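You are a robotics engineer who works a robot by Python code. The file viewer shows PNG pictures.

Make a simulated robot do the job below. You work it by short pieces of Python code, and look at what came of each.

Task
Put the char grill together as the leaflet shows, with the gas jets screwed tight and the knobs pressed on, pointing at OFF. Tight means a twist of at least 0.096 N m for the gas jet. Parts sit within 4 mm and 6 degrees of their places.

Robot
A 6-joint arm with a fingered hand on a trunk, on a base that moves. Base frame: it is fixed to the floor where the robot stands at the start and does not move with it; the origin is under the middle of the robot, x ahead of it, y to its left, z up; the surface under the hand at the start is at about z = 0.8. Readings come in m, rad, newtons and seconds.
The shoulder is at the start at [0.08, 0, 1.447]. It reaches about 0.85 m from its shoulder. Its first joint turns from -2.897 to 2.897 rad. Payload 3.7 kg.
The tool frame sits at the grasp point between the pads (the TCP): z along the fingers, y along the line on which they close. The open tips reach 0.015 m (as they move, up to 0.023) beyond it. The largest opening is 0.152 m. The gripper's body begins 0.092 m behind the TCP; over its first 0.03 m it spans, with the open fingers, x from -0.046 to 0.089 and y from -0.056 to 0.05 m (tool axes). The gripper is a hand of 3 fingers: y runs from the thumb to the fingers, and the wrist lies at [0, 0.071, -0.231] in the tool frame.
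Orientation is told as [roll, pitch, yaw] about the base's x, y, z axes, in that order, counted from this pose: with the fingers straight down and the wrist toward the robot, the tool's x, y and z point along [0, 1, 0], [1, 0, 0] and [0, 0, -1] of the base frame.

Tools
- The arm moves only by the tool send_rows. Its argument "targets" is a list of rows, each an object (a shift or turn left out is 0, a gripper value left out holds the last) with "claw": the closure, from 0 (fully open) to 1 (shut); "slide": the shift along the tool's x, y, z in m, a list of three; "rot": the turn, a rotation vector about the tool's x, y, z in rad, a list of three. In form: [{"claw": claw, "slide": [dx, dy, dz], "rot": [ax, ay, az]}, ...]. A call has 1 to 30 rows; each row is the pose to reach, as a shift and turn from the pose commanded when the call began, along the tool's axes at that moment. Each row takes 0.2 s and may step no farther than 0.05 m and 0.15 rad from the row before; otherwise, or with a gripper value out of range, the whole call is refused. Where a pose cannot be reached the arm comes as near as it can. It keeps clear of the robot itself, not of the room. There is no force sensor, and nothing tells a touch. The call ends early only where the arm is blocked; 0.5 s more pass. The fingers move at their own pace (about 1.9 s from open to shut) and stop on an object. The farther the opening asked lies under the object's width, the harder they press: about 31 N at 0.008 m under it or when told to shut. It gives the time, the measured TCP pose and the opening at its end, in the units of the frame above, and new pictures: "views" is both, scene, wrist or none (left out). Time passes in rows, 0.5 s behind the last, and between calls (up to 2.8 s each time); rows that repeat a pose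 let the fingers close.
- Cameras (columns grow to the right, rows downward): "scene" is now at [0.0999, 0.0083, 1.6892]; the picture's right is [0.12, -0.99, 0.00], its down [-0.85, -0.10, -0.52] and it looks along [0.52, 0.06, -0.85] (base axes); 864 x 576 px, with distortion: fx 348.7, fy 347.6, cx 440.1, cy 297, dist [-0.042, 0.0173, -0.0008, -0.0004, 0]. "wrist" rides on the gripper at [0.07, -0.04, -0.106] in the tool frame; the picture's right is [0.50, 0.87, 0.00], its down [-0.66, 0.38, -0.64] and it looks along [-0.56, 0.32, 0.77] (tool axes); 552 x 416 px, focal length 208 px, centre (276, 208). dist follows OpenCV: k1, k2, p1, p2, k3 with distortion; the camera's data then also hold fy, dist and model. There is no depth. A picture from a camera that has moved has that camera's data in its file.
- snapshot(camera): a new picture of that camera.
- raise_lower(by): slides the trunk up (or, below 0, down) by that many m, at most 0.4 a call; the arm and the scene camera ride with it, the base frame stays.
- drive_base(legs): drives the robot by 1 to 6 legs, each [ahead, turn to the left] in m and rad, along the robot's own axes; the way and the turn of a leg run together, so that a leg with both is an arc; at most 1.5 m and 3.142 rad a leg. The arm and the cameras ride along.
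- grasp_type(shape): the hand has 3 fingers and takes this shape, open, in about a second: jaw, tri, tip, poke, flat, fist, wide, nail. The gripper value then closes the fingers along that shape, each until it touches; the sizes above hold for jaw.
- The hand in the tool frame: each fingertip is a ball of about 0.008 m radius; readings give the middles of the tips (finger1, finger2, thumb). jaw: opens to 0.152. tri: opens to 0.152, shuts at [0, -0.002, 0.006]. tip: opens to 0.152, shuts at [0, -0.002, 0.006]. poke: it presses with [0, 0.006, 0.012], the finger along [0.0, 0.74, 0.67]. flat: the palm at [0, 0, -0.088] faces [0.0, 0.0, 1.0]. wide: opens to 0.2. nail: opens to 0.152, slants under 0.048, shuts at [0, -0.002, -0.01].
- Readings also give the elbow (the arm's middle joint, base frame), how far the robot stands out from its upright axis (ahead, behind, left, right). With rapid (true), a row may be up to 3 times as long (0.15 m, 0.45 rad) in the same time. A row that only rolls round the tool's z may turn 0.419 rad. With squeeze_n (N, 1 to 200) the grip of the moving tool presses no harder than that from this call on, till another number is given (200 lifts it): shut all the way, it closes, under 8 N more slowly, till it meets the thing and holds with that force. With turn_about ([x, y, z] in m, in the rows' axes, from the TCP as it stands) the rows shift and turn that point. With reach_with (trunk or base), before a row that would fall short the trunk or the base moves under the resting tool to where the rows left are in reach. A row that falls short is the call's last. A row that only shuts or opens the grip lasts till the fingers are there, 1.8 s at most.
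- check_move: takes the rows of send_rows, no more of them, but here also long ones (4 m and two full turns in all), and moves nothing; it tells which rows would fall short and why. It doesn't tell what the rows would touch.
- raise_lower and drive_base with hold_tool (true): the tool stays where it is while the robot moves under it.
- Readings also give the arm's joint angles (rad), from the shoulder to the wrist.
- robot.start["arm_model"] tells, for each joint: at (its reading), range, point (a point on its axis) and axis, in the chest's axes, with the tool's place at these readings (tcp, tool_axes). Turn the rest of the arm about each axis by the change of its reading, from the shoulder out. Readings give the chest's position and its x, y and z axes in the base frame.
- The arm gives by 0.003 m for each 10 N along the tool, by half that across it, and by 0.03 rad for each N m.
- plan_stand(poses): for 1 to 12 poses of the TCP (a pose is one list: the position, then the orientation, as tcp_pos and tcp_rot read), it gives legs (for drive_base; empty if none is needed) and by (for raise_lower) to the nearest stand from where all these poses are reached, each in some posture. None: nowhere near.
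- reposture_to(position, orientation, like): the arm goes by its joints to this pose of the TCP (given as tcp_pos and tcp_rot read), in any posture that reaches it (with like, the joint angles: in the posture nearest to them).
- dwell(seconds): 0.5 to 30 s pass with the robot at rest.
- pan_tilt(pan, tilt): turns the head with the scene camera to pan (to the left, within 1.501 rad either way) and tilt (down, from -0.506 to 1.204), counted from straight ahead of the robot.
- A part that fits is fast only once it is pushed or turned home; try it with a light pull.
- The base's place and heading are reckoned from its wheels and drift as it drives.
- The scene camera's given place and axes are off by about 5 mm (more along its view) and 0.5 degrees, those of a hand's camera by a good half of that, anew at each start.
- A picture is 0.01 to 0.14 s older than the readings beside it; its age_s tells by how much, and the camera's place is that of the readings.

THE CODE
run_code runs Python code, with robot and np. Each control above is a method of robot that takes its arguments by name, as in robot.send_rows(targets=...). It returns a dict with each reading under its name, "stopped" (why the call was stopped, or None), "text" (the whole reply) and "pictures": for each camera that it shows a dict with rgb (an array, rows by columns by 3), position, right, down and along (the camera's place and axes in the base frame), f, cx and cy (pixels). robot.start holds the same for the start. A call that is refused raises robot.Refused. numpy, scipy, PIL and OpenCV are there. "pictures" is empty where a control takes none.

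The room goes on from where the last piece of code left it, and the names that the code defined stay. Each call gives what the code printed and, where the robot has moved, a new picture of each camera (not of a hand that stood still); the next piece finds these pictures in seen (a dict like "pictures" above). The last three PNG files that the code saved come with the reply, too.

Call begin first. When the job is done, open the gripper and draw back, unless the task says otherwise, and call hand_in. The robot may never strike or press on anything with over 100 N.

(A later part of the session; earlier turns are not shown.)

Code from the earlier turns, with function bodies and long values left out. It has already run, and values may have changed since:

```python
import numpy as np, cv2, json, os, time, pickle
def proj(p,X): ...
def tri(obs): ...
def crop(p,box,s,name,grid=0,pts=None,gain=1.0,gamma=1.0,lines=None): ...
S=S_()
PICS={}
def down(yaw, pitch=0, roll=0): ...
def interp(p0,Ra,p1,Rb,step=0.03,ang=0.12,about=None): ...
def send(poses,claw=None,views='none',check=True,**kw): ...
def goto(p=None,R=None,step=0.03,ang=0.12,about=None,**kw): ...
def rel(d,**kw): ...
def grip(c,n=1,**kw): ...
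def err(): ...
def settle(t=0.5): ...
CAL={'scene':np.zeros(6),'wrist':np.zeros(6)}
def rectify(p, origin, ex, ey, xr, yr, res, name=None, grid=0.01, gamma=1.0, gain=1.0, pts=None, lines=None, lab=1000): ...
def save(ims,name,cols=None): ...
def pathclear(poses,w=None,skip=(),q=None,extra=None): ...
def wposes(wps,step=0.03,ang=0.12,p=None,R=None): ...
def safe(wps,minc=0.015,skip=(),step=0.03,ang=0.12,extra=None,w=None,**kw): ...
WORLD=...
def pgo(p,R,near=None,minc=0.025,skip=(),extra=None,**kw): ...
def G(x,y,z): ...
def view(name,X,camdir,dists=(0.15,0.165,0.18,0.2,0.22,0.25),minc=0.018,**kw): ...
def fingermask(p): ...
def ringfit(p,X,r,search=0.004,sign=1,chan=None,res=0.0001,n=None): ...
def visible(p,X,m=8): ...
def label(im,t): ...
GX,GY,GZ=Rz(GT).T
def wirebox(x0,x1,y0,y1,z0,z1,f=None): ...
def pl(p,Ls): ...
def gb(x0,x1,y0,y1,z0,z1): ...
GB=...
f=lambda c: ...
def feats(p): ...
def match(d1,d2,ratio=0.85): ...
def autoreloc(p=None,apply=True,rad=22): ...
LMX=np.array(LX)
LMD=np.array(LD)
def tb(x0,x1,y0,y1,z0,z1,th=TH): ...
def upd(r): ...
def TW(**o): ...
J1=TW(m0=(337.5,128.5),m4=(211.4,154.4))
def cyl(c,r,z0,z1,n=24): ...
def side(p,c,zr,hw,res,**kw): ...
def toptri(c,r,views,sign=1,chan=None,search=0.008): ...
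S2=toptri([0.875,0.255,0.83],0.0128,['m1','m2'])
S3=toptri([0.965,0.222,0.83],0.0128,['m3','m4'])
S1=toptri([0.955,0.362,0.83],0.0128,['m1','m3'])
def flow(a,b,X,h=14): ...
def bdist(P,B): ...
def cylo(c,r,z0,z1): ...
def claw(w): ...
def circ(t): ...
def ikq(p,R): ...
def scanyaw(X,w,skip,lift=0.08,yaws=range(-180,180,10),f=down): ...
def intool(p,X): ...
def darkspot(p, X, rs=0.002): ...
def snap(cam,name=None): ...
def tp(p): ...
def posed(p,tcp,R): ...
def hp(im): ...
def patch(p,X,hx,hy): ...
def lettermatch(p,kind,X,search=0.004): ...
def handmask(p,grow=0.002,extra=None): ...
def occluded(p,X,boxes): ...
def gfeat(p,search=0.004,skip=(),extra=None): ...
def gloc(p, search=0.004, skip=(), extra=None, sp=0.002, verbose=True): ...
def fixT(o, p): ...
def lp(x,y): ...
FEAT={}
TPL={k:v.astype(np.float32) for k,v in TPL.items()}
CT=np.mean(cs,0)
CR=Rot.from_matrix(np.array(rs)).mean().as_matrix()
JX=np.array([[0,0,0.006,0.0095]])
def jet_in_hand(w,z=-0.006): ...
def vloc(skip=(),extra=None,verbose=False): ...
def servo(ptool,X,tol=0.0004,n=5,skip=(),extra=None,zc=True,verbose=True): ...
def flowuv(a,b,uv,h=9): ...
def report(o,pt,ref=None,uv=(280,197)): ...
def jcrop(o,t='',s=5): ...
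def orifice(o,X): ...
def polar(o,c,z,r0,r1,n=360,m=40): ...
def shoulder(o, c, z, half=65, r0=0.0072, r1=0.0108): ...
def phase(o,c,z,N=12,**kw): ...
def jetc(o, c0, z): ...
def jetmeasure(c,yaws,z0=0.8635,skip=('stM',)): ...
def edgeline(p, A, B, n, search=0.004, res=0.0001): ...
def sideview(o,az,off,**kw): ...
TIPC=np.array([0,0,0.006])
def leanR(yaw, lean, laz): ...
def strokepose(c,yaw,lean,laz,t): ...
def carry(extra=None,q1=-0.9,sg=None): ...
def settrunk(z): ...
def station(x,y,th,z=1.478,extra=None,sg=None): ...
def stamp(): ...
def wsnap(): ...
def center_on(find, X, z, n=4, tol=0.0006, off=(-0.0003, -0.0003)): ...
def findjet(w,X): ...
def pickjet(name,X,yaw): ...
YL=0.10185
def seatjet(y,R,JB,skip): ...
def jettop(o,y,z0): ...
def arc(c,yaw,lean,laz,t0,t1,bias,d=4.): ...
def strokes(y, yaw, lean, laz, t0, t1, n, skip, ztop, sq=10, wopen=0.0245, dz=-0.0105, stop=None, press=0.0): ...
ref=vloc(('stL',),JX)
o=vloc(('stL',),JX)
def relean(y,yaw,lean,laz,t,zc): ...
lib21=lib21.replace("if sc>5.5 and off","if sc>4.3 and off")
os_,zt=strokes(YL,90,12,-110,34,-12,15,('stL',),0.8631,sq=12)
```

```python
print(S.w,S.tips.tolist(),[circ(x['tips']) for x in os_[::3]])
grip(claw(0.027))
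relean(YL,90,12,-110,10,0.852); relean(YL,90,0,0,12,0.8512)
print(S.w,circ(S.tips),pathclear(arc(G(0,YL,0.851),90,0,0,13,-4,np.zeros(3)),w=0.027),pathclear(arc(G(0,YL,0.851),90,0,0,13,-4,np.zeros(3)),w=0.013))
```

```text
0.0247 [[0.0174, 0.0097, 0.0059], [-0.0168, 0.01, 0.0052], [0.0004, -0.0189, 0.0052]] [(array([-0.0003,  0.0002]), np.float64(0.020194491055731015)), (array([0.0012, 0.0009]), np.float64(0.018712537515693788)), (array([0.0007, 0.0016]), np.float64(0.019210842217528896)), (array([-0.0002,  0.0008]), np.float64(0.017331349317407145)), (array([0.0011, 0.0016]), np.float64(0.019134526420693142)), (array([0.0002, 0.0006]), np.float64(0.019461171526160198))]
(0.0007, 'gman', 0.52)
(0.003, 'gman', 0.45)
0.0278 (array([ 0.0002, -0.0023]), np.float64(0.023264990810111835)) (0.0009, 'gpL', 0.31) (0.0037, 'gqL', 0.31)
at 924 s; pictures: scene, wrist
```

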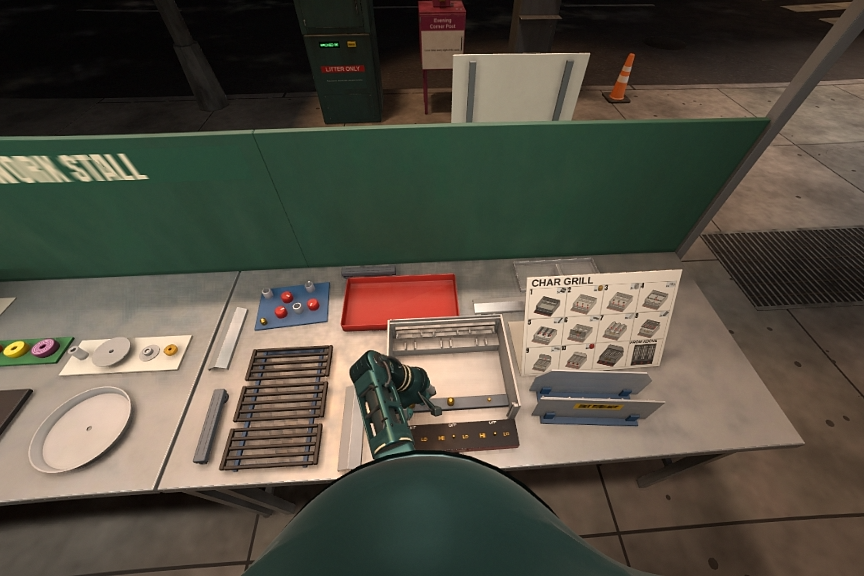

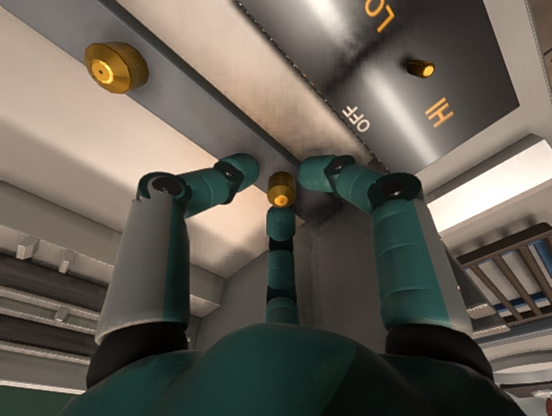

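```python
goto(None,leanR(103,0,0))
lib21=lib21.replace("        grip(claw(wopen))\n","        if sq>20:\n            settle(); o2=vloc(skip,JX); print('     lag deg %.2f'%np.degrees(Rot.from_matrix(o2['R']@S.Rc.T).as_rotvec()[2]),'before %.2f'%np.degrees(Rot.from_matrix(o['R']@o['Rc'].T).as_rotvec()[2]),'w',S.w)\n        grip(claw(wopen))\n").replace("grip(1.0,n=2)","grip(1.0,n=2 if sq<20 else 5)")
open('lib21.py','w').write(lib21); exec(lib21)
os_,zt=strokes(YL,90,0,0,13,-4,6,('stL',),0.8611,sq=200,wopen=0.026,dz=-0.0098)
save([jcrop(x,s=4) for x in os_],'a.png',8); stamp()
```

```text
0 top 861.26 off 0.2 sc 7.9 phase [13.7, 0.085] hand [-0.6  1.4 -0.9] 4
     lag deg 0.92 before -0.07 w 0.0142
1 top 861.25 off 0.2 sc 7.6 phase [3.8, 0.103] hand [ 0.5  0.3 -0.1] 4
     lag deg 0.49 before -0.10 w 0.0152
2 top 861.31 off 0.1 sc 7.1 phase [9.1, 0.064] hand [0.4 0.6 0.1] 4
     lag deg 0.58 before 0.04 w 0.0167
3 top 861.36 off 0.1 sc 7.9 phase [5.5, 0.059] hand [-0.1  0.  -0.3] 4
     lag deg 0.50 before 0.14 w 0.0158
4 top 861.14 off 0.1 sc 7.4 phase [5.5, 0.082] hand [-0.1 -0.7 -0.7] 4
     lag deg 0.27 before 0.12 w 0.0137
5 top 861.10 off 0.3 sc 7.2 phase [12.4, 0.044] hand [ 0.4 -0.2  0.3] 4
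     lag deg 0.57 before 0.15 w 0.0146
6 top 861.31 off 0.1 sc 7.1 phase [8.5, 0.14] hand [-0.1  0.2 -1. ] 4
01:46 sim 975.8
at 976 s; pictures: scene, wrist, a.png
```

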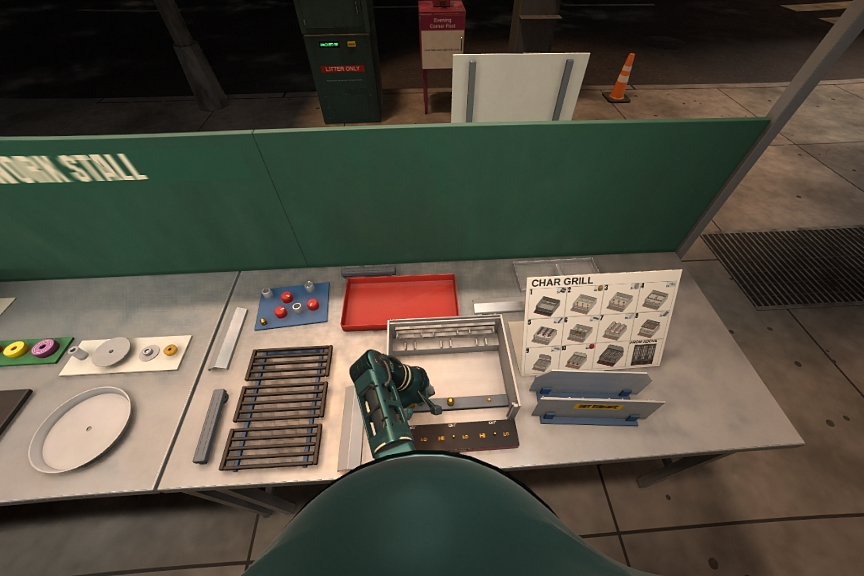

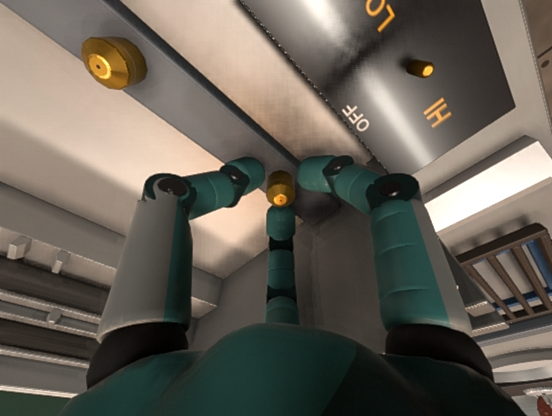

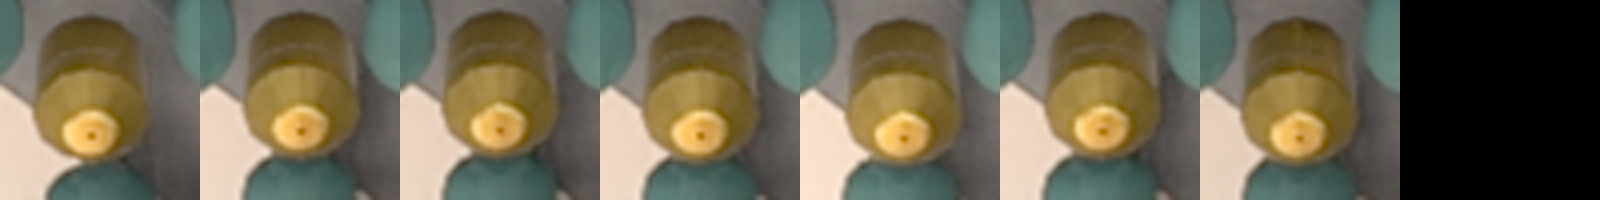

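```python
FEAT.pop('stL'); FEAT['jL']=G(0,YL,0.8612)
goto(None,leanR(98,0,0))
safe([(S.pc+[0,0,0.02],None),(S.pc+[0,0,0.10]-0.03*GY,None)],minc=0.001,skip=('gman',),step=0.012)
WORLD['jL']=cylo(G(0,YL,0),0.0095,0.83,0.8612)
station(0.31,0.06,0.25,1.32)
pickjet('J1',[J1[0],J1[1],0.829],155)
```

```text
[[0.0, 0.643], [0.308, 0.0], [0.0, -0.363]] (np.float64(0.05044477945543788), 'table')
reloc: 686 of 803, median 0.46 px, base shift [-3.8  4. ] turn 0.0108
t 993.6 p [0.4908 0.5459 1.1076] rpy [-0.906   0.223  -2.6501] w 0.0257 q [-0.906  0.295  0.     2.447 -0.005 -1.496 -2.196] chest [0.3121 0.0687 1.3203] base [0.3121 0.0687 0.2786]
  centre err [1.4 3.1 1.3]
  centre err [-1.4 -1.6 -0.2]
  centre err [-0.4 -0.4 -0.7]
  centre err [-2.  -1.2  0.4]
  centre err [ 0.3  0.2 -0.6]
  centre err [ 0.7 -0.  -0.5]
0.0138 [0.8404 0.3555 0.8235] (array([-0.0012,  0.0009]), np.float64(0.015192378188408337))
(array([ 0.0004,  0.0001, -0.006 ]), np.float32(7.7472405)) (array([0., 0.]), 0.99)
at 1006 s; pictures: scene, wrist, a.png
```

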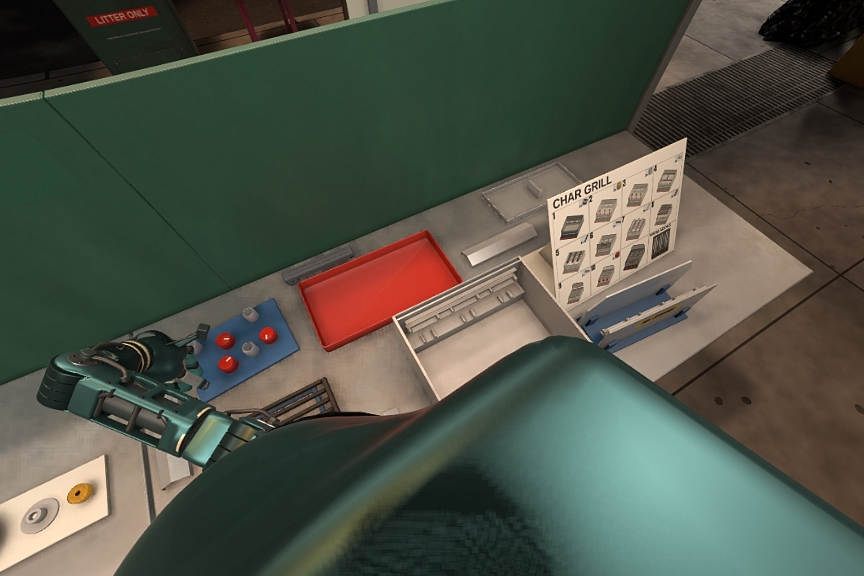

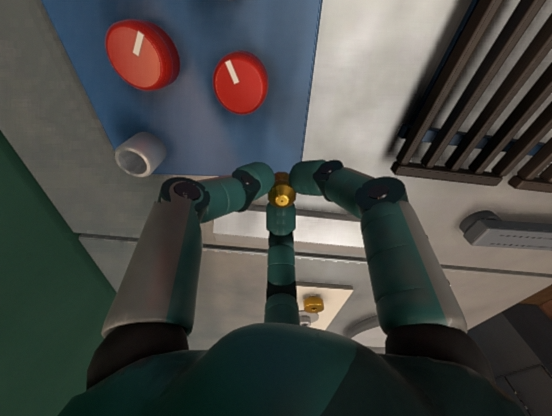

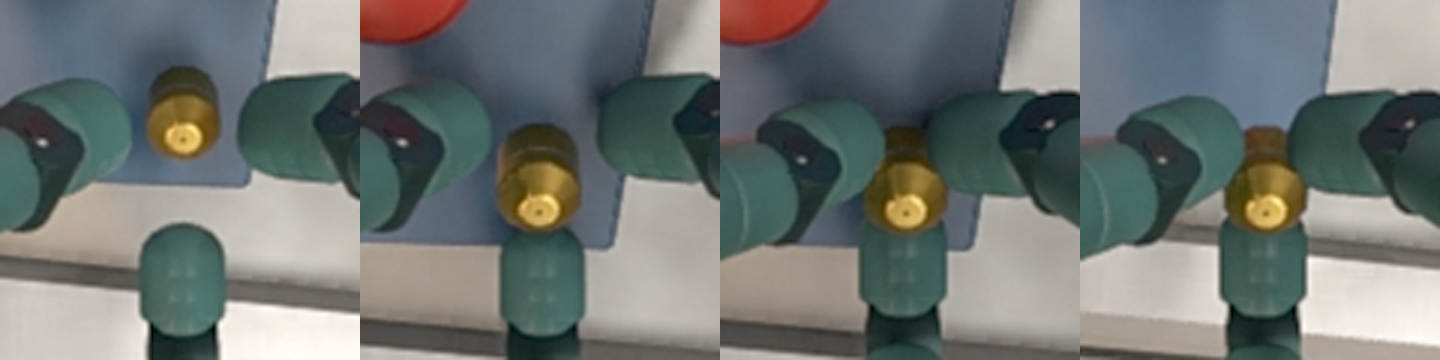

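```python
safe([(S.pc+[-0.03,0,0.08],None)])
station(0.05,-0.27,-0.05,sg=1)
YR=-0.10185
R=leanR(-97,0,0)
pgo(G(0,YR,0.965),R,minc=0.012); settle()
w=snap('wrist'); o=gloc(w,search=0.006,extra=JX); fixT(o,w)
safe([(G(0,YR,0.91),None)],minc=0.004,step=0.015); settle()
w=snap('wrist'); o=gloc(w,extra=JX); print(jet_in_hand(w),circ(S.tips))
print(pathclear(wposes([(G(0,YR,0.858),None),(None,leanR(-88,0,0)),(None,leanR(-106,0,0))],step=0.005),skip=('gman',)))
crop(w,(0,0,552,330),2.5,'a.png',pts=proj(o,list(FEAT.values())),gamma=0.8,lines=pl(o,wirebox(*GB['gR'])+wirebox(*GB['gqR'])+wirebox(*GB['gpR'])))
```

```text
[[-0.08, 0.0], [0.0, 0.762], [-0.368, 0.0], [0.0, -1.09]] (np.float64(0.06609659571970254), 'legL')
reloc: 1412 of 1581, median 0.33 px, base shift [ 5.7 -2.5] turn -0.0278
t 1029.4 p [0.4805 0.037  1.2679] rpy [ 0.902   0.228  -1.5629] w 0.0141 q [-0.899  0.302  0.     2.445  0.005 -1.499  2.201] chest [ 0.0512 -0.2704  1.4789] base [ 0.0512 -0.2704 -0.0131]
gloc ['kL', 'OFFL', 'HIL', 'kM', 'OFFM', 'HIM', 'stR', 'jM', 'jL'] rms 0.12 shift [ 1.  -0.1  0.6  1.2 -0.1  0.6] sd [0.32 0.26 0.39]
gloc ['kL', 'OFFL', 'LOL', 'kM', 'OFFM', 'HIM', 'stR', 'kR', 'jM'] rms 0.11 shift [-1.  -0.5  0.9  0.6  0.6  0.6] sd [0.25 0.17 0.33]
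(array([ 0.0028, -0.0017, -0.006 ]), np.float32(7.220253)) (array([-0.0003,  0.0007]), np.float64(0.014794096529337702))
(0.005, 'gqR', 0.32)
at 1035 s; pictures: scene, wrist, a.png
```

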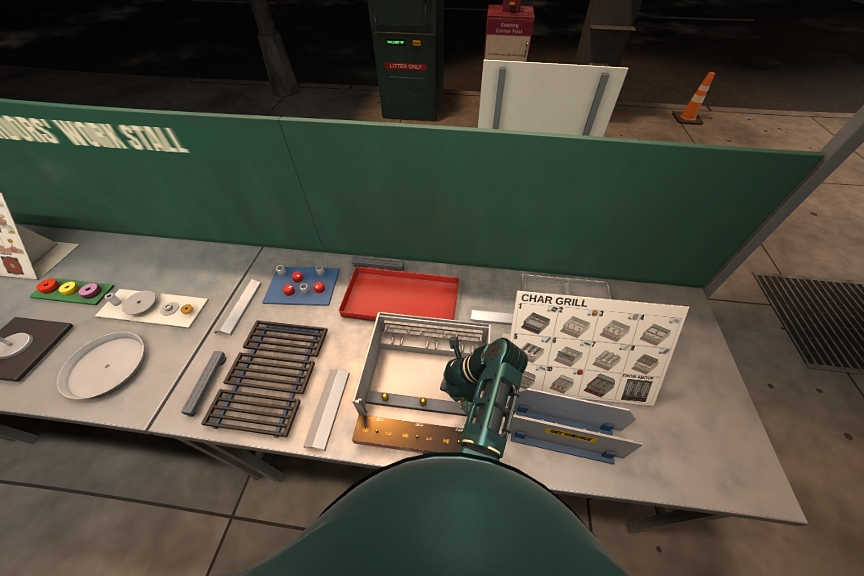

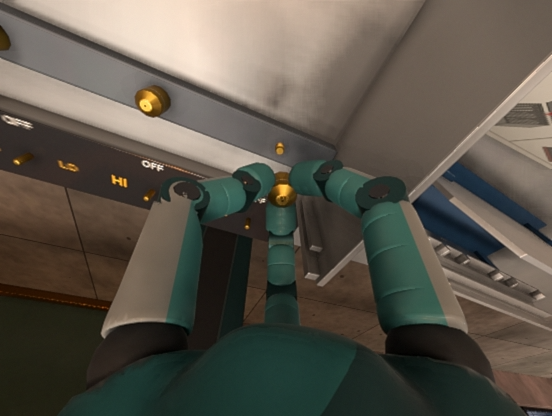

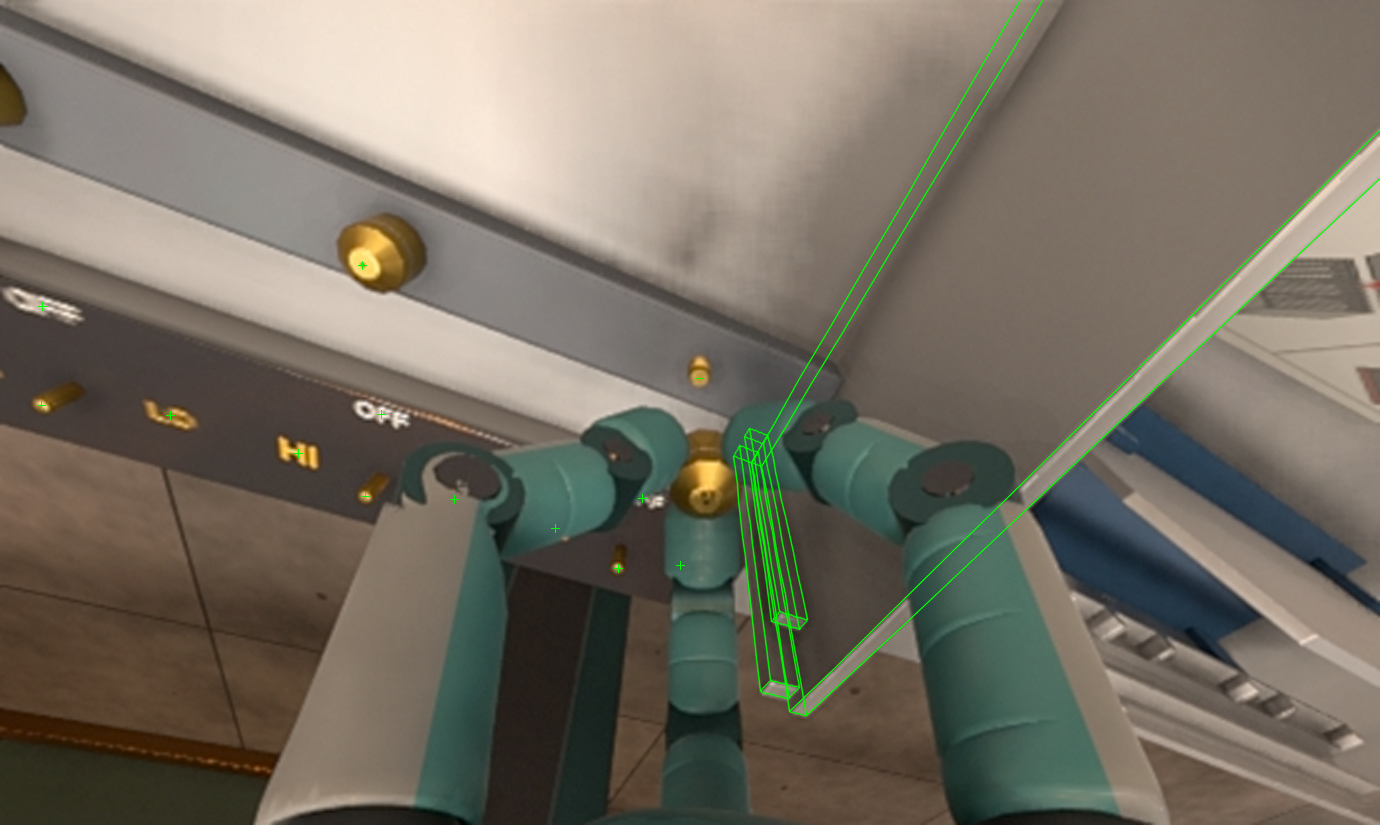

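```python
JB=np.array([0.0001,0.0003,0.0168])
o=seatjet(YR,leanR(-89,0,0),JB,('stR',))
zb=(o['tcp']+o['R']@JB)[2]
if zb<0.8435:
    rel([0,0,0.001]); goto(None,leanR(-105,0,0),ang=0.06)
    grip(claw(0.025)); goto(None,leanR(-89,0,0),ang=0.08)
    os_,zt=strokes(YR,-90,0,0,1,-15,3,('stR',),0.865,press=0.001,wopen=0.025)
    grip(1.0,squeeze_n=6); grip(1.0,n=2); ref=vloc(('stR',),JX); report(ref,np.zeros(3))
    rel([0,0,0.003]); settle(); o=vloc(('stR',),JX); report(o,np.zeros(3),ref)
    rel([0,0,-0.003]); grip(claw(0.025))
    save([jcrop(x) for x in os_+[ref,o]],'b.png',6)
```

```text
servo err [ 1.12 -0.29 -0.04] 6
  servo err [-0.17  0.75  0.39] 6
  servo err [-0.45  1.   -1.18] 6
  servo err [-0.29 -0.26  0.19] 5
cmd [   0.6 -101.1  849. ] vis [   0.6 -101.8  849.5] meas [   0.4 -101.7  848.9] w 0.0145 (array([0., 0.]), 1.0)
cmd [   0.6 -101.1  847.2] vis [   0.6 -101.7  847.1] meas [   0.4 -101.1  846.8] w 0.0145 (array([0., 0.]), 1.0)
cmd [   0.6 -101.1  845.4] vis [   0.6 -101.8  845.3] meas [   0.9 -101.3  843.9] w 0.0145 (array([0., 0.]), 1.0)
cmd [   0.6 -101.1  843.6] vis [   0.4 -101.   844.1] meas [  -0.5 -100.9  844.3] w 0.0145 (array([0.2, 0. ]), 0.99)
cmd [   0.6 -101.1  841.8] vis [   0.3 -101.3  842.4] meas [   1.3 -100.4  841.1] w 0.0145 (array([0.2, 1. ]), 0.97)
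cmd [   0.6 -101.1  840. ] vis [   0.4 -101.3  841.4] meas [   1.1 -100.7  840.7] w 0.0151 (array([0. , 2.2]), 0.97)
0 top 864.87 off 0.2 sc 5.3 phase [22.3, 0.105] hand [-0.4  0.3  0.4] 6
1 top 861.20 off 0.1 sc 5.2 phase [20.6, 0.541] hand [ 0.  -0.3  0.8] 6
2 top 864.57 off 0.2 sc 5.1 phase [17.3, 0.056] hand [ 0.5 -0.2  0.1] 6
3 top 864.36 off 0.2 sc 5.1 phase [7.9, 0.159] hand [ 0.3 -0.3 -0.2] 5
cmd [  -1.  -102.5  860.4] vis [  -0.3 -102.2  859.7] meas [   0.3 -101.6  859.9] w 0.0153 
cmd [  -1.  -102.5  863.4] vis [  -0.8 -102.1  862.2] meas [  -1.6 -102.2  862. ] w 0.0148 (array([ 0.4, -2.8]), 0.98)
at 1077 s; pictures: scene, wrist, a.png, b.png
```

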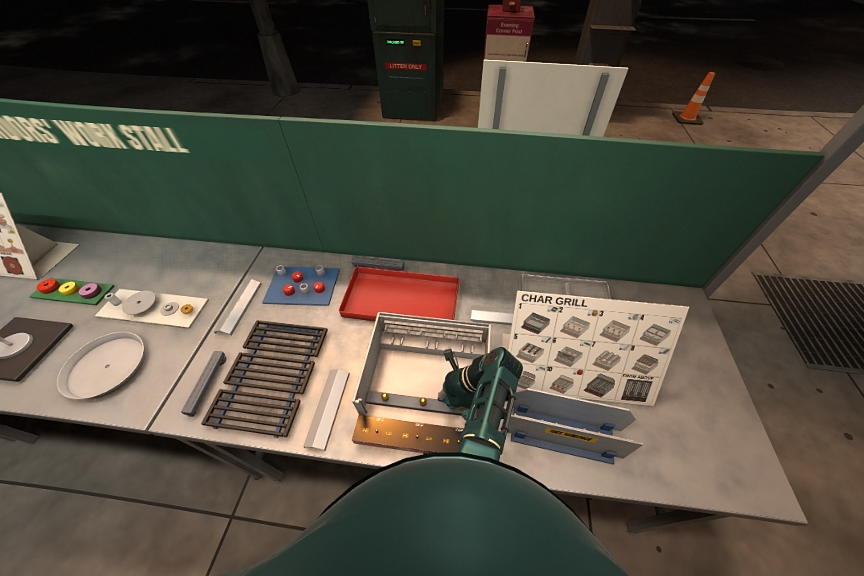

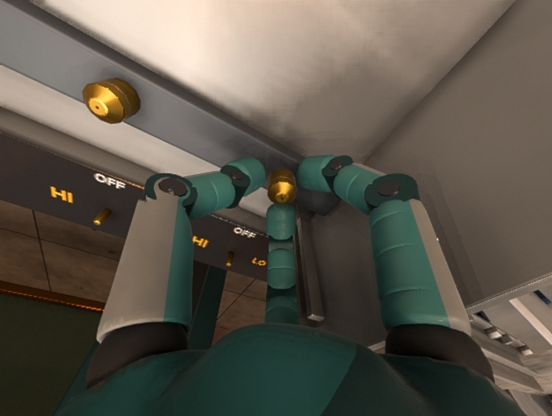

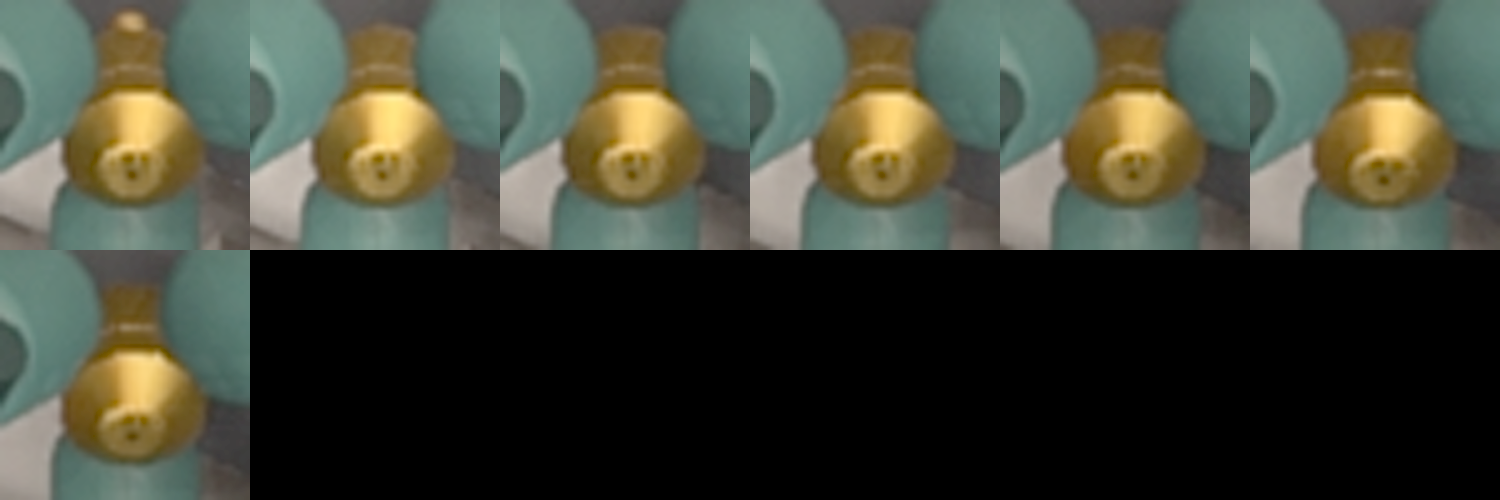

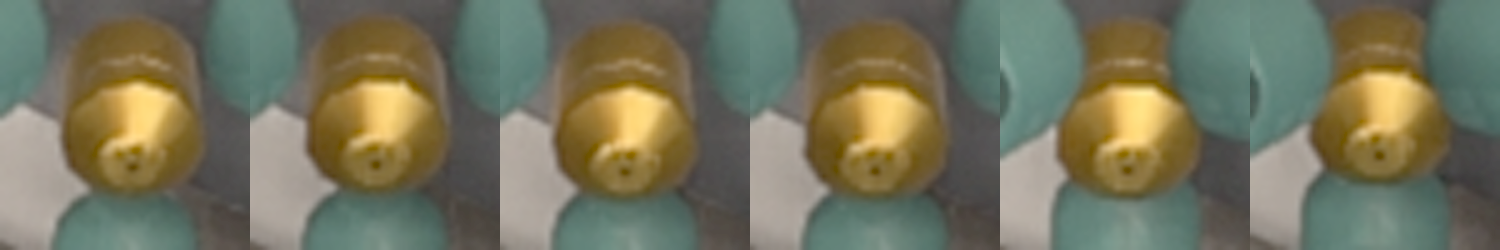

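```python
print(pathclear(arc(G(0,YR,0.8515),-90,12,110,12,-34,np.zeros(3)),w=0.0255,skip=('gman',)))
relean(YR,-90,12,110,-5,0.854); relean(YR,-90,12,110,12,0.854)
os_,zt=strokes(YR,-90,12,110,12,-34,25,('stR',),0.8646,sq=12,wopen=0.0255)
save([jcrop(x,s=3) for x in os_],'a.png',9); stamp()
```

```text
(0.003, 'gR', 0.44)
(0.0027, 'gman', 0.42)
(0.0027, 'gman', 0.4)
0 top 864.58 off 0.1 sc 6.6 phase [3.3, 0.078] hand [ 0.3 -0.4 -0.1] 7
1 top 864.20 off 0.1 sc 6.0 phase [19.8, 0.096] hand [ 0.3 -0.2 -0. ] 6
2 top 864.32 off 0.2 sc 6.2 phase [1.0, 0.109] hand [-0.   0.6  0.4] 6
3 top 864.34 off 0.1 sc 6.3 phase [16.2, 0.107] hand [-0.5 -0.6  0.1] 6
4 top 863.88 off 0.1 sc 6.9 phase [29.7, 0.138] hand [-0.8  0.3  0.5] 7
5 top 863.97 off 0.1 sc 6.7 phase [16.0, 0.131] hand [ 0.4  0.4 -0.1] 7
6 top 863.79 off 0.2 sc 6.3 phase [28.4, 0.096] hand [-0.8 -0.4 -0.3] 7
7 top 863.53 off 0.1 sc 6.6 phase [13.7, 0.128] hand [-0.4 -0.2  0.1] 7
8 top 863.27 off 0.1 sc 6.6 phase [0.4, 0.147] hand [0.4 0.3 0.2] 6
9 top 863.22 off 0.0 sc 6.4 phase [15.0, 0.125] hand [-0.2 -0.1  0.2] 7
10 top 863.00 off 0.2 sc 6.5 phase [29.7, 0.111] hand [ 0.1 -0.2  0.2] 6
11 top 863.18 off 0.2 sc 6.6 phase [15.0, 0.115] hand [-0.6  0.3  0.9] 7
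12 top 862.78 off 0.1 sc 6.9 phase [28.7, 0.074] hand [ 0.3 -0.6 -0.1] 6
13 top 862.55 off 0.3 sc 6.6 phase [15.6, 0.159] hand [-1.7  0.8  0.3] 6
14 top 862.45 off 0.1 sc 6.3 phase [7.3, 0.006] hand [-0.1 -0.6 -0.5] 6
15 top 862.30 off 0.1 sc 6.4 phase [15.0, 0.106] hand [-0.9  0.2 -0. ] 6
16 top 861.97 off 0.2 sc 6.9 phase [4.4, 0.033] hand [-0.8 -0.4 -0.3] 7
17 top 861.86 off 0.1 sc 6.7 phase [14.8, 0.107] hand [-0.7  0.3  0.7] 7
18 top 861.96 off 0.0 sc 6.7 phase [29.3, 0.03] hand [ 0.7 -0.1  0.1] 6
19 top 861.70 off 0.1 sc 6.3 phase [15.4, 0.075] hand [-0.4 -0.4 -0.2] 6
20 top 861.45 off 0.1 sc 6.2 phase [30.0, 0.15] hand [-1.1  0.5  0.5] 7
21 top 861.30 off 0.1 sc 6.3 phase [15.5, 0.083] hand [ 0.1 -0.5  0.2] 6
22 top 861.08 off 0.1 sc 5.9 phase [1.4, 0.074] hand [ 0.3  0.4 -0.5] 6
23 top 860.90 off 0.1 sc 6.7 phase [10.4, 0.091] hand [-1.  -0.7 -0.4] 6
24 top 861.00 off 0.1 sc 6.5 phase [12.2, 0.062] hand [0.1 0.7 0.2] 6
25 top 861.10 off 0.1 sc 6.2 phase [23.3, 0.071] hand [-0.4 -1.  -0. ] 6
01:53 sim 1290.8
at 1291 s; pictures: scene, wrist, a.png
```

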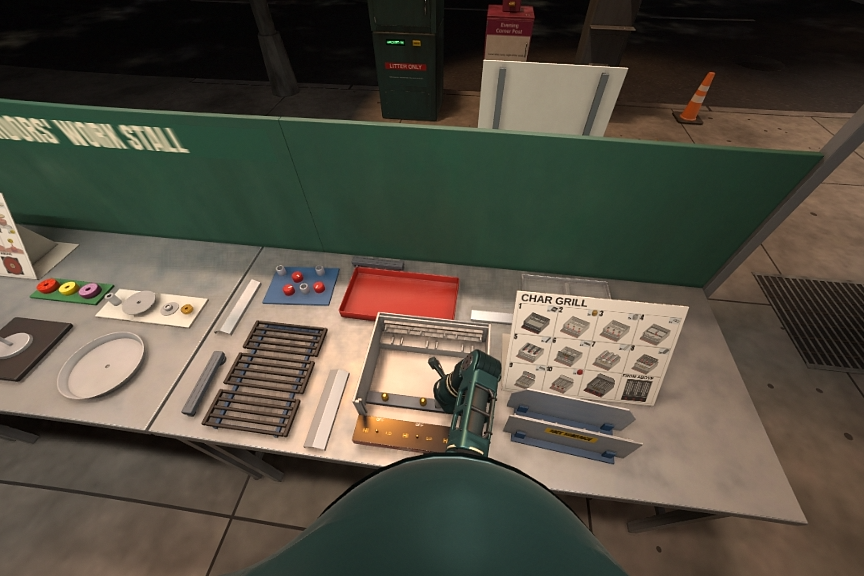

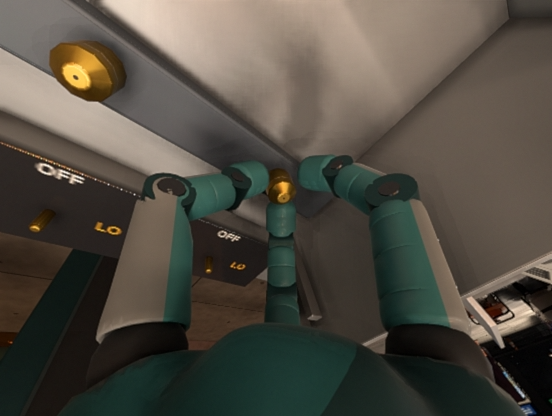

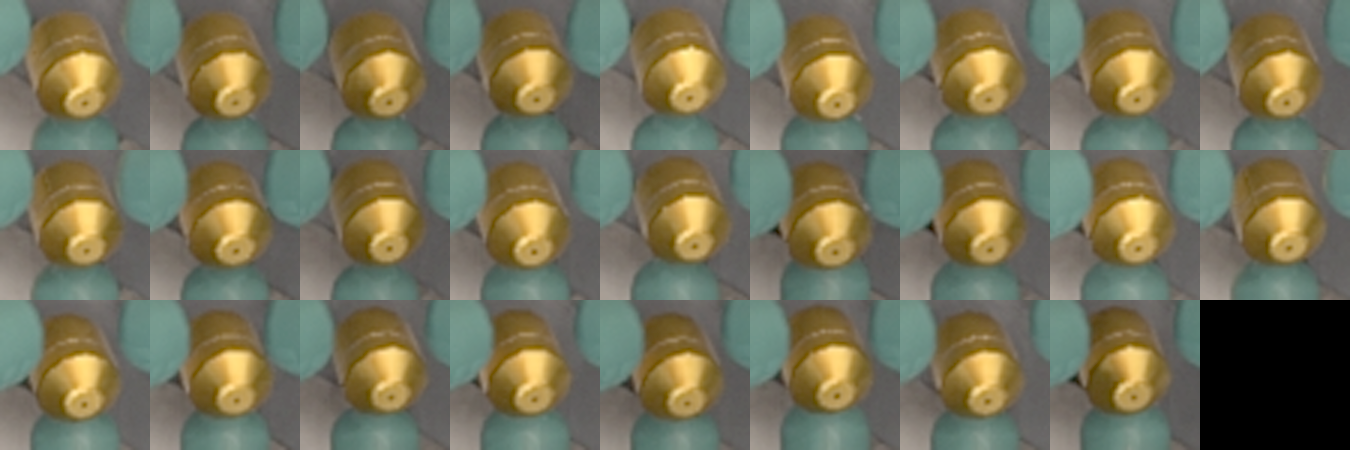

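```python
rel([0,0,0.0015]); grip(claw(0.029)); grip(claw(0.026))
relean(YR,-90,12,110,-5,0.853); relean(YR,-90,0,0,2,0.8515)
os_,zt=strokes(YR,-90,0,0,2,-15,7,('stR',),0.8611,sq=200,wopen=0.026,dz=-0.0098)
save([jcrop(x,s=4) for x in os_],'a.png',8); stamp()
```

```text
(0.0004, 'gman', 0.43)
(0.0029, 'gpR', 0.39)
0 top 857.31 off 0.1 sc 5.9 phase [12.1, 0.468] hand [-0.8  1.7 -1.1] 5
     lag deg 0.53 before -0.16 w 0.0139
1 top 857.81 off 0.1 sc 5.2 phase [20.3, 0.553] hand [-0.6  0.1 -0.9] 7
     lag deg 0.65 before -0.17 w 0.0149
2 top 860.67 off 0.1 sc 5.3 phase [7.5, 0.154] hand [ 0.1 -0.5 -0.1] 7
     lag deg 0.72 before -0.17 w 0.0148
3 top 857.59 off 0.2 sc 5.5 phase [20.3, 0.495] hand [-0.3  0.4 -0.4] 6
     lag deg 0.31 before 0.12 w 0.0156
4 top 857.42 off 0.2 sc 5.1 phase [17.2, 0.499] hand [-0.2 -0.5  0.4] 6
     lag deg 0.35 before -0.09 w 0.0154
5 top 857.55 off 0.0 sc 5.4 phase [12.5, 0.432] hand [0.1 0.7 0.8] 6
     lag deg 0.60 before -0.05 w 0.0164
6 top 861.26 off 0.3 sc 5.1 phase [8.1, 0.127] hand [ 0.1 -0.2  0.3] 6
     lag deg 0.62 before -0.12 w 0.0165
7 top 860.78 off 0.3 sc 5.3 phase [6.4, 0.151] hand [-0.1 -0.3  0.3] 6
01:55 sim 1351.2
at 1351 s; pictures: scene, wrist, a.png
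```

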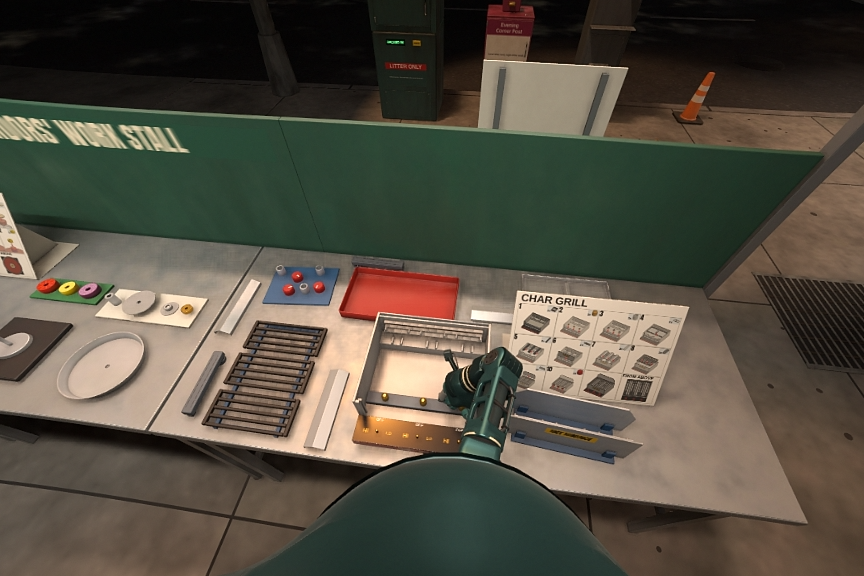

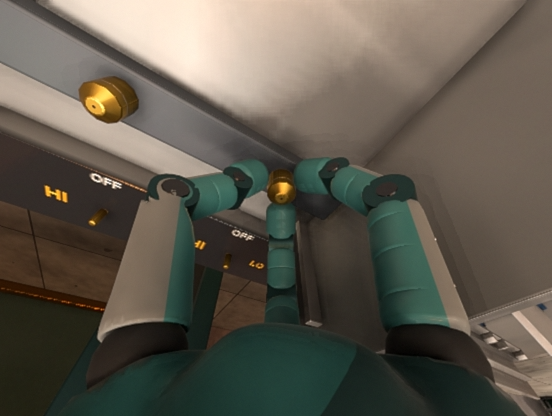

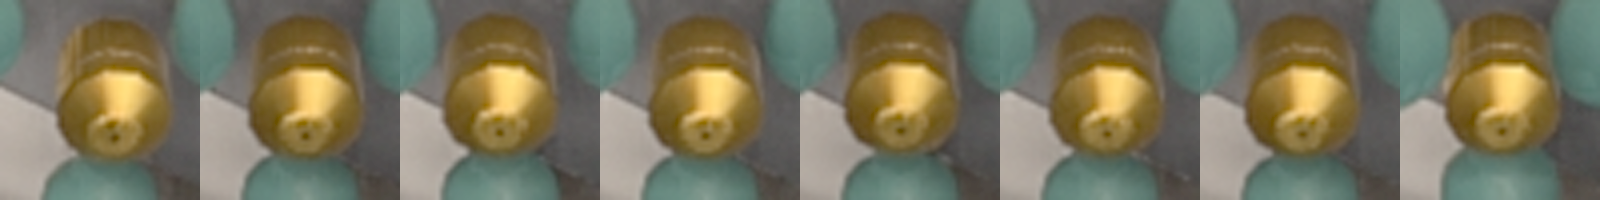

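```python
print([[float(x) for x in phase(o,G(0,YR,0.861),0.861-0.0058,half=55)[:2]] for o in os_])
FEAT.pop('stR'); FEAT['jR']=G(0,YR,0.8611)
grip(claw(0.029)); grip(claw(0.026))
goto(None,leanR(-97,0,0))
safe([(S.pc+[0,0,0.02],None),(S.pc+[0,0,0.10]+0.03*GY,None)],minc=0.001,skip=('gman',),step=0.012)
WORLD['jR']=cylo(G(0,YR,0),0.0095,0.83,0.8612)
pickle.dump((CAL,S.T,WORLD,FEAT,TPL,LMX,LMD,CT,CR),open('state2.pkl','wb'))
station(0.31,0.06,0.25,1.32,sg=-1)
for n,X in dict(S1=S1,S2=S2,S3=S3).items():
    print(n); scanyaw([X[0],X[1],0.8315],0.037,(n,'mat','table'))
```

```text
[[8.3, 0.142], [7.9, 0.138], [8.0, 0.167], [9.7, 0.139], [2.9, 0.117], [8.1, 0.156], [8.1, 0.112], [6.3, 0.154]]
[[0.0, 1.059], [0.36, 0.0], [0.0, -0.797], [0.08, 0.0]] (np.float64(0.06340621088259583), 'legL')
reloc: 644 of 786, median 0.44 px, base shift [-11.8   5.8] turn 0.0033
t 1378.5 p [0.5159 0.5283 1.1101] rpy [-0.905  0.226 -2.687] w 0.0262 q [-0.897  0.295  0.     2.445  0.    -1.492 -2.199] chest [0.3165 0.0585 1.3228] base [0.3165 0.0585 0.2457]
S1
S2
-180 margin 0.28 0.21 clear -0.0032 K1
-140 margin 0.29 0.22 clear -0.0099 K3
-130 margin 0.49 0.39 clear -0.0099 K3
-120 margin 0.68 0.49 clear -0.0070 K3
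-110 margin 0.65 0.42 clear -0.0027 K3
-100 margin 0.57 0.35 clear -0.0049 K1
-90 margin 0.49 0.28 clear -0.0078 K1
-80 margin 0.41 0.20 clear -0.0085 K1
-70 margin 0.35 0.12 clear -0.0068 K1
100 margin 0.30 0.05 clear -0.0099 K3
110 margin 0.35 0.12 clear -0.0099 K3
120 margin 0.42 0.20 clear -0.0070 K3
130 margin 0.49 0.28 clear -0.0027 K3
140 margin 0.58 0.36 clear -0.0049 K1
150 margin 0.65 0.43 clear -0.0078 K1
160 margin 0.68 0.49 clear -0.0085 K1
170 margin 0.49 0.38 clear -0.0068 K1
S3
-180 margin 0.23 0.15 clear 0.0151 K2
-150 margin 0.26 0.18 clear 0.0162 wall
-140 margin 0.51 0.38 clear 0.0107 wall
-130 margin 0.61 0.57 clear 0.0076 wall
-120 margin 0.44 0.68 clear 0.0070 wall
150 margin 0.47 0.69 clear 0.0164 K3
160 margin 0.62 0.55 clear 0.0174 K2
170 margin 0.47 0.35 clear 0.0152 K2
at 1379 s; pictures: scene, wrist
```

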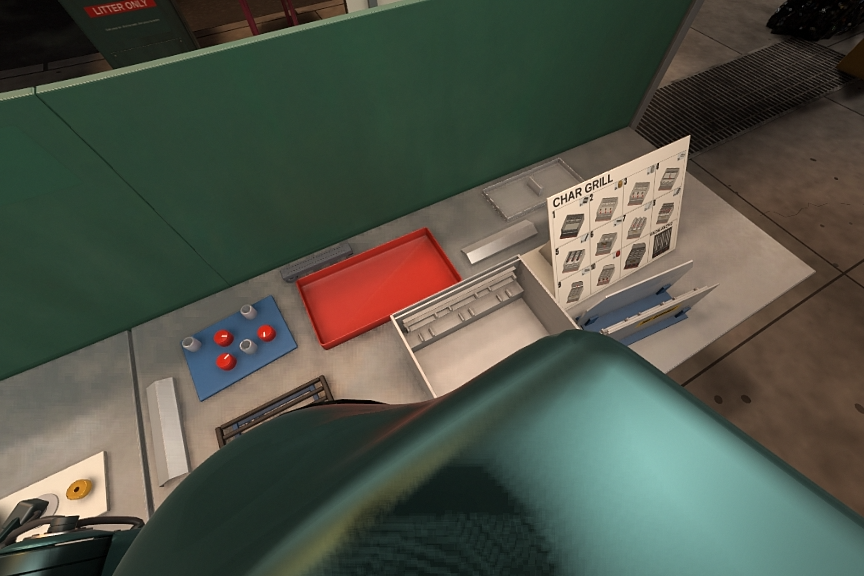

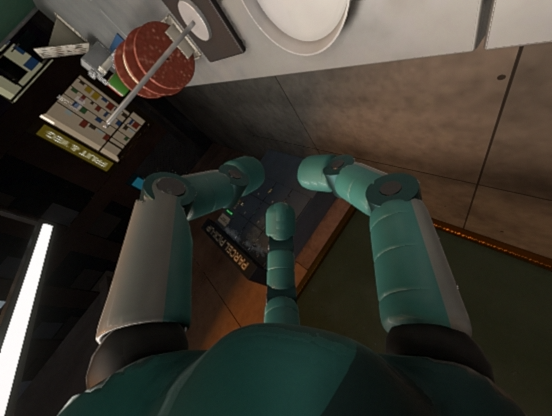

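```python
RCH=[1,-0.5,-0.5]
K1=toptri([0.872,0.302,0.83],0.0158,['m0','m1'],chan=[.3,.4,.3],search=0.006)
K2=toptri([0.932,0.296,0.83],0.0158,['m1','m3','m4'],chan=[.3,.4,.3],search=0.006)
ims=[]
for k,K in (('m0',K1),('m1',K1),('m3',K2),('m4',K2)):
    u,v=proj(PICS[k],K-[0,0,0.01])[0]
    ims.append(crop(PICS[k],(u-50,v-50,u+50,v+50),4.5,None,gamma=0.7,lines=[proj(PICS[k],L) for L in cyl(K,0.0175,0.8055,K[2])]))
for k,K in (('m1',S2),('m2',S2),('m3',S3),('m4',S3)):
    u,v=proj(PICS[k],K-[0,0,0.012])[0]
    ims.append(crop(PICS[k],(u-50,max(v-50,0),u+50,max(v-50,0)+100),4.5,None,gamma=0.7,lines=[proj(PICS[k],L) for L in cyl(K,0.0128,0.8055,K[2])+cyl(K,0.0098,K[2],K[2])]))
save(ims,'a.png',4)
```

```text
[871.3 307.  828.4] 2.72
[933.2 295.7 831.3] 3.47
at 1379 s; pictures: a.png
```

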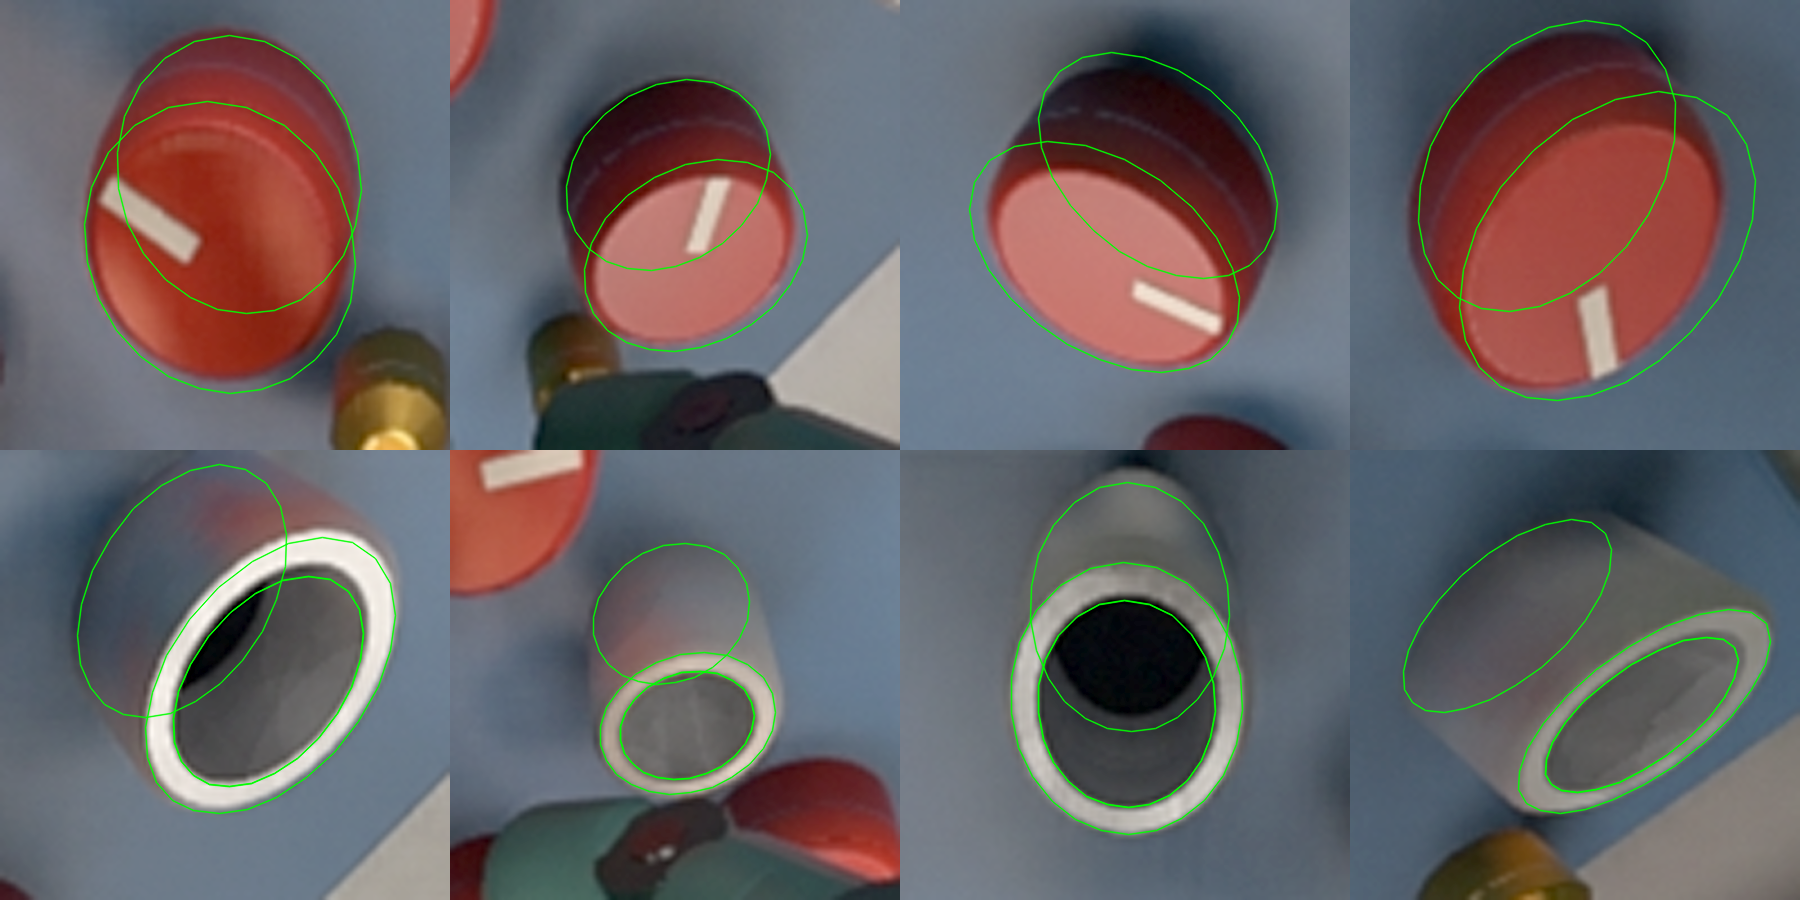

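```python
lib22=r'''
def ring2(p,X,ro,ri,search=0.005,res=0.0002,n=None):
    # a flat ring: both of its rims, whatever their contrast
    n=np.array([0,0,1.]) if n is None else n
    e1=np.cross([0,1,0],n); e1/=np.linalg.norm(e1); e2=np.cross(n,e1); h=ro+search+0.002
    im=rectify(p,X,e1,e2,(-h,h),(-h,h),res,grid=0); g=cv2.GaussianBlur(im.astype(np.float32),(0,0),1.2)
    N=g.shape[0]; k=int(search/res); c=(N-1)/2; sc=0
    I,J=[a.astype(np.float32) for a in np.meshgrid(np.arange(-k,k+1)+c,np.arange(-k,k+1)+c,indexing='ij')]
    for r in (ro,ri):
        if not r: continue
        for a in np.linspace(0,2*np.pi,48,endpoint=False):
            f=lambda R:cv2.remap(g,J+np.float32(R/res*np.cos(a)),I+np.float32(R/res*np.sin(a)),cv2.INTER_LINEAR)
            sc=sc+np.sqrt(np.linalg.norm(f(r-0.0005)-f(r+0.0005),axis=2))
    i,j=np.unravel_index(sc.argmax(),sc.shape)
    for r in (ro,ri):
        if r: cv2.circle(im,(int(round(c+j-k)),int(round(c+i-k))),int(round(r/res)),(0,255,0),1,cv2.LINE_AA)
    return X+e1*(j-k)*res-e2*(i-k)*res,sc.max()/96,im
def findshut(w,X): return ring2(w,np.array(X),0.0128,0.0099)[0]
def pickshut(name,X,yaw,wopen=0.037,dz=-0.004):
    X=np.array([X[0],X[1],0.8352]); zg=X[2]+dz
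    grip(claw(wopen))
    pgo([X[0],X[1],0.885],down(yaw),minc=0.02)
    safe([([X[0],X[1],0.858],None)],minc=0.002,step=0.015); settle()
    Y,w0=center_on(findshut,X,0.858)
    rel([0,0,0.843-0.858],step=0.008); Y,w=center_on(findshut,Y,0.843,n=2,tol=0.001)
    rel([0,0,zg-0.843],step=0.006); Y,w=center_on(findshut,Y,zg,n=2,tol=0.001)
    grip(1.0,squeeze_n=10); grip(1.0,n=3); w1=wsnap(); print(S.w,w1['tcp'],circ(S.tips))
    rel([0,0,0.05],step=0.01); settle(); w2=wsnap(); zt=w1['tcp'][2]-X[2]
    Y,sc,im=ring2(tp(w2),np.array([0,0,zt]),0.0128,0.0099,n=np.array([0,0,-1.])); print('in hand',Y*1000,sc,flowuv(w1,w2,(280,197),h=14))
    save([crop(x,(220,130,340,250),3,None,gamma=0.7) for x in (w0,w,w1,w2)]+[im],'a.png'); WORLD.pop(name); return Y
'''
open('lib22.py','w').write(lib22); exec(lib22)
K1=np.array([0.8715,0.3055,0.831]);K2=np.array([0.933,0.2965,0.831])
K3=tri([(PICS[k],*proj(PICS[k],ring2(PICS[k],np.array([0.89,0.205,0.831]),0.015,0,search=0.007)[0])[0]) for k in ('m2','m3')]); print(K3)
for k,K in (('m0',K1),('m1',K1),('m1',K2),('m3',K2),('m4',K2),('m2',np.array([0.89,0.205,0.831]))): print(k,ring2(PICS[k],K,0.015,0)[0])
K3=ring2(PICS['m2'],np.array([0.89,0.205,0.831]),0.015,0,search=0.007)[0]
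for n,c in dict(K1=K1,K2=K2,K3=K3).items(): WORLD[n]=cylo(c,0.0175,0.8,0.831)
SH=pickshut('S3',S3,160)
```

```text
(array([0.8917, 0.2052, 0.8314]), [array([0.15, 0.15]), array([ 0.13, -0.06])])
m0 [0.8707 0.3053 0.831 ]
m1 [0.8731 0.3063 0.831 ]
m1 [0.9342 0.2969 0.831 ]
m3 [0.9316 0.2959 0.831 ]
m4 [0.9318 0.2967 0.831 ]
m2 [0.8918 0.2052 0.831 ]
  centre err [ 2.4 -0.7  3.1]
  centre err [-0.5  0.6 -1.3]
  centre err [-1.2  0.3 -0.9]
  centre err [-1.3  0.1 -1.2]
  centre err [-0.2 -0.6  0.1]
  centre err [-0.5  0.2 -0.3]
0.0229 [0.967  0.2242 0.8311] (array([0.0006, 0.0004]), np.float64(0.019753900864583264))
in hand [-0.8     0.2    -4.1008] 11.739648 (array([0. , 0.4]), 0.96)
at 1392 s; pictures: scene, wrist, a.png
```

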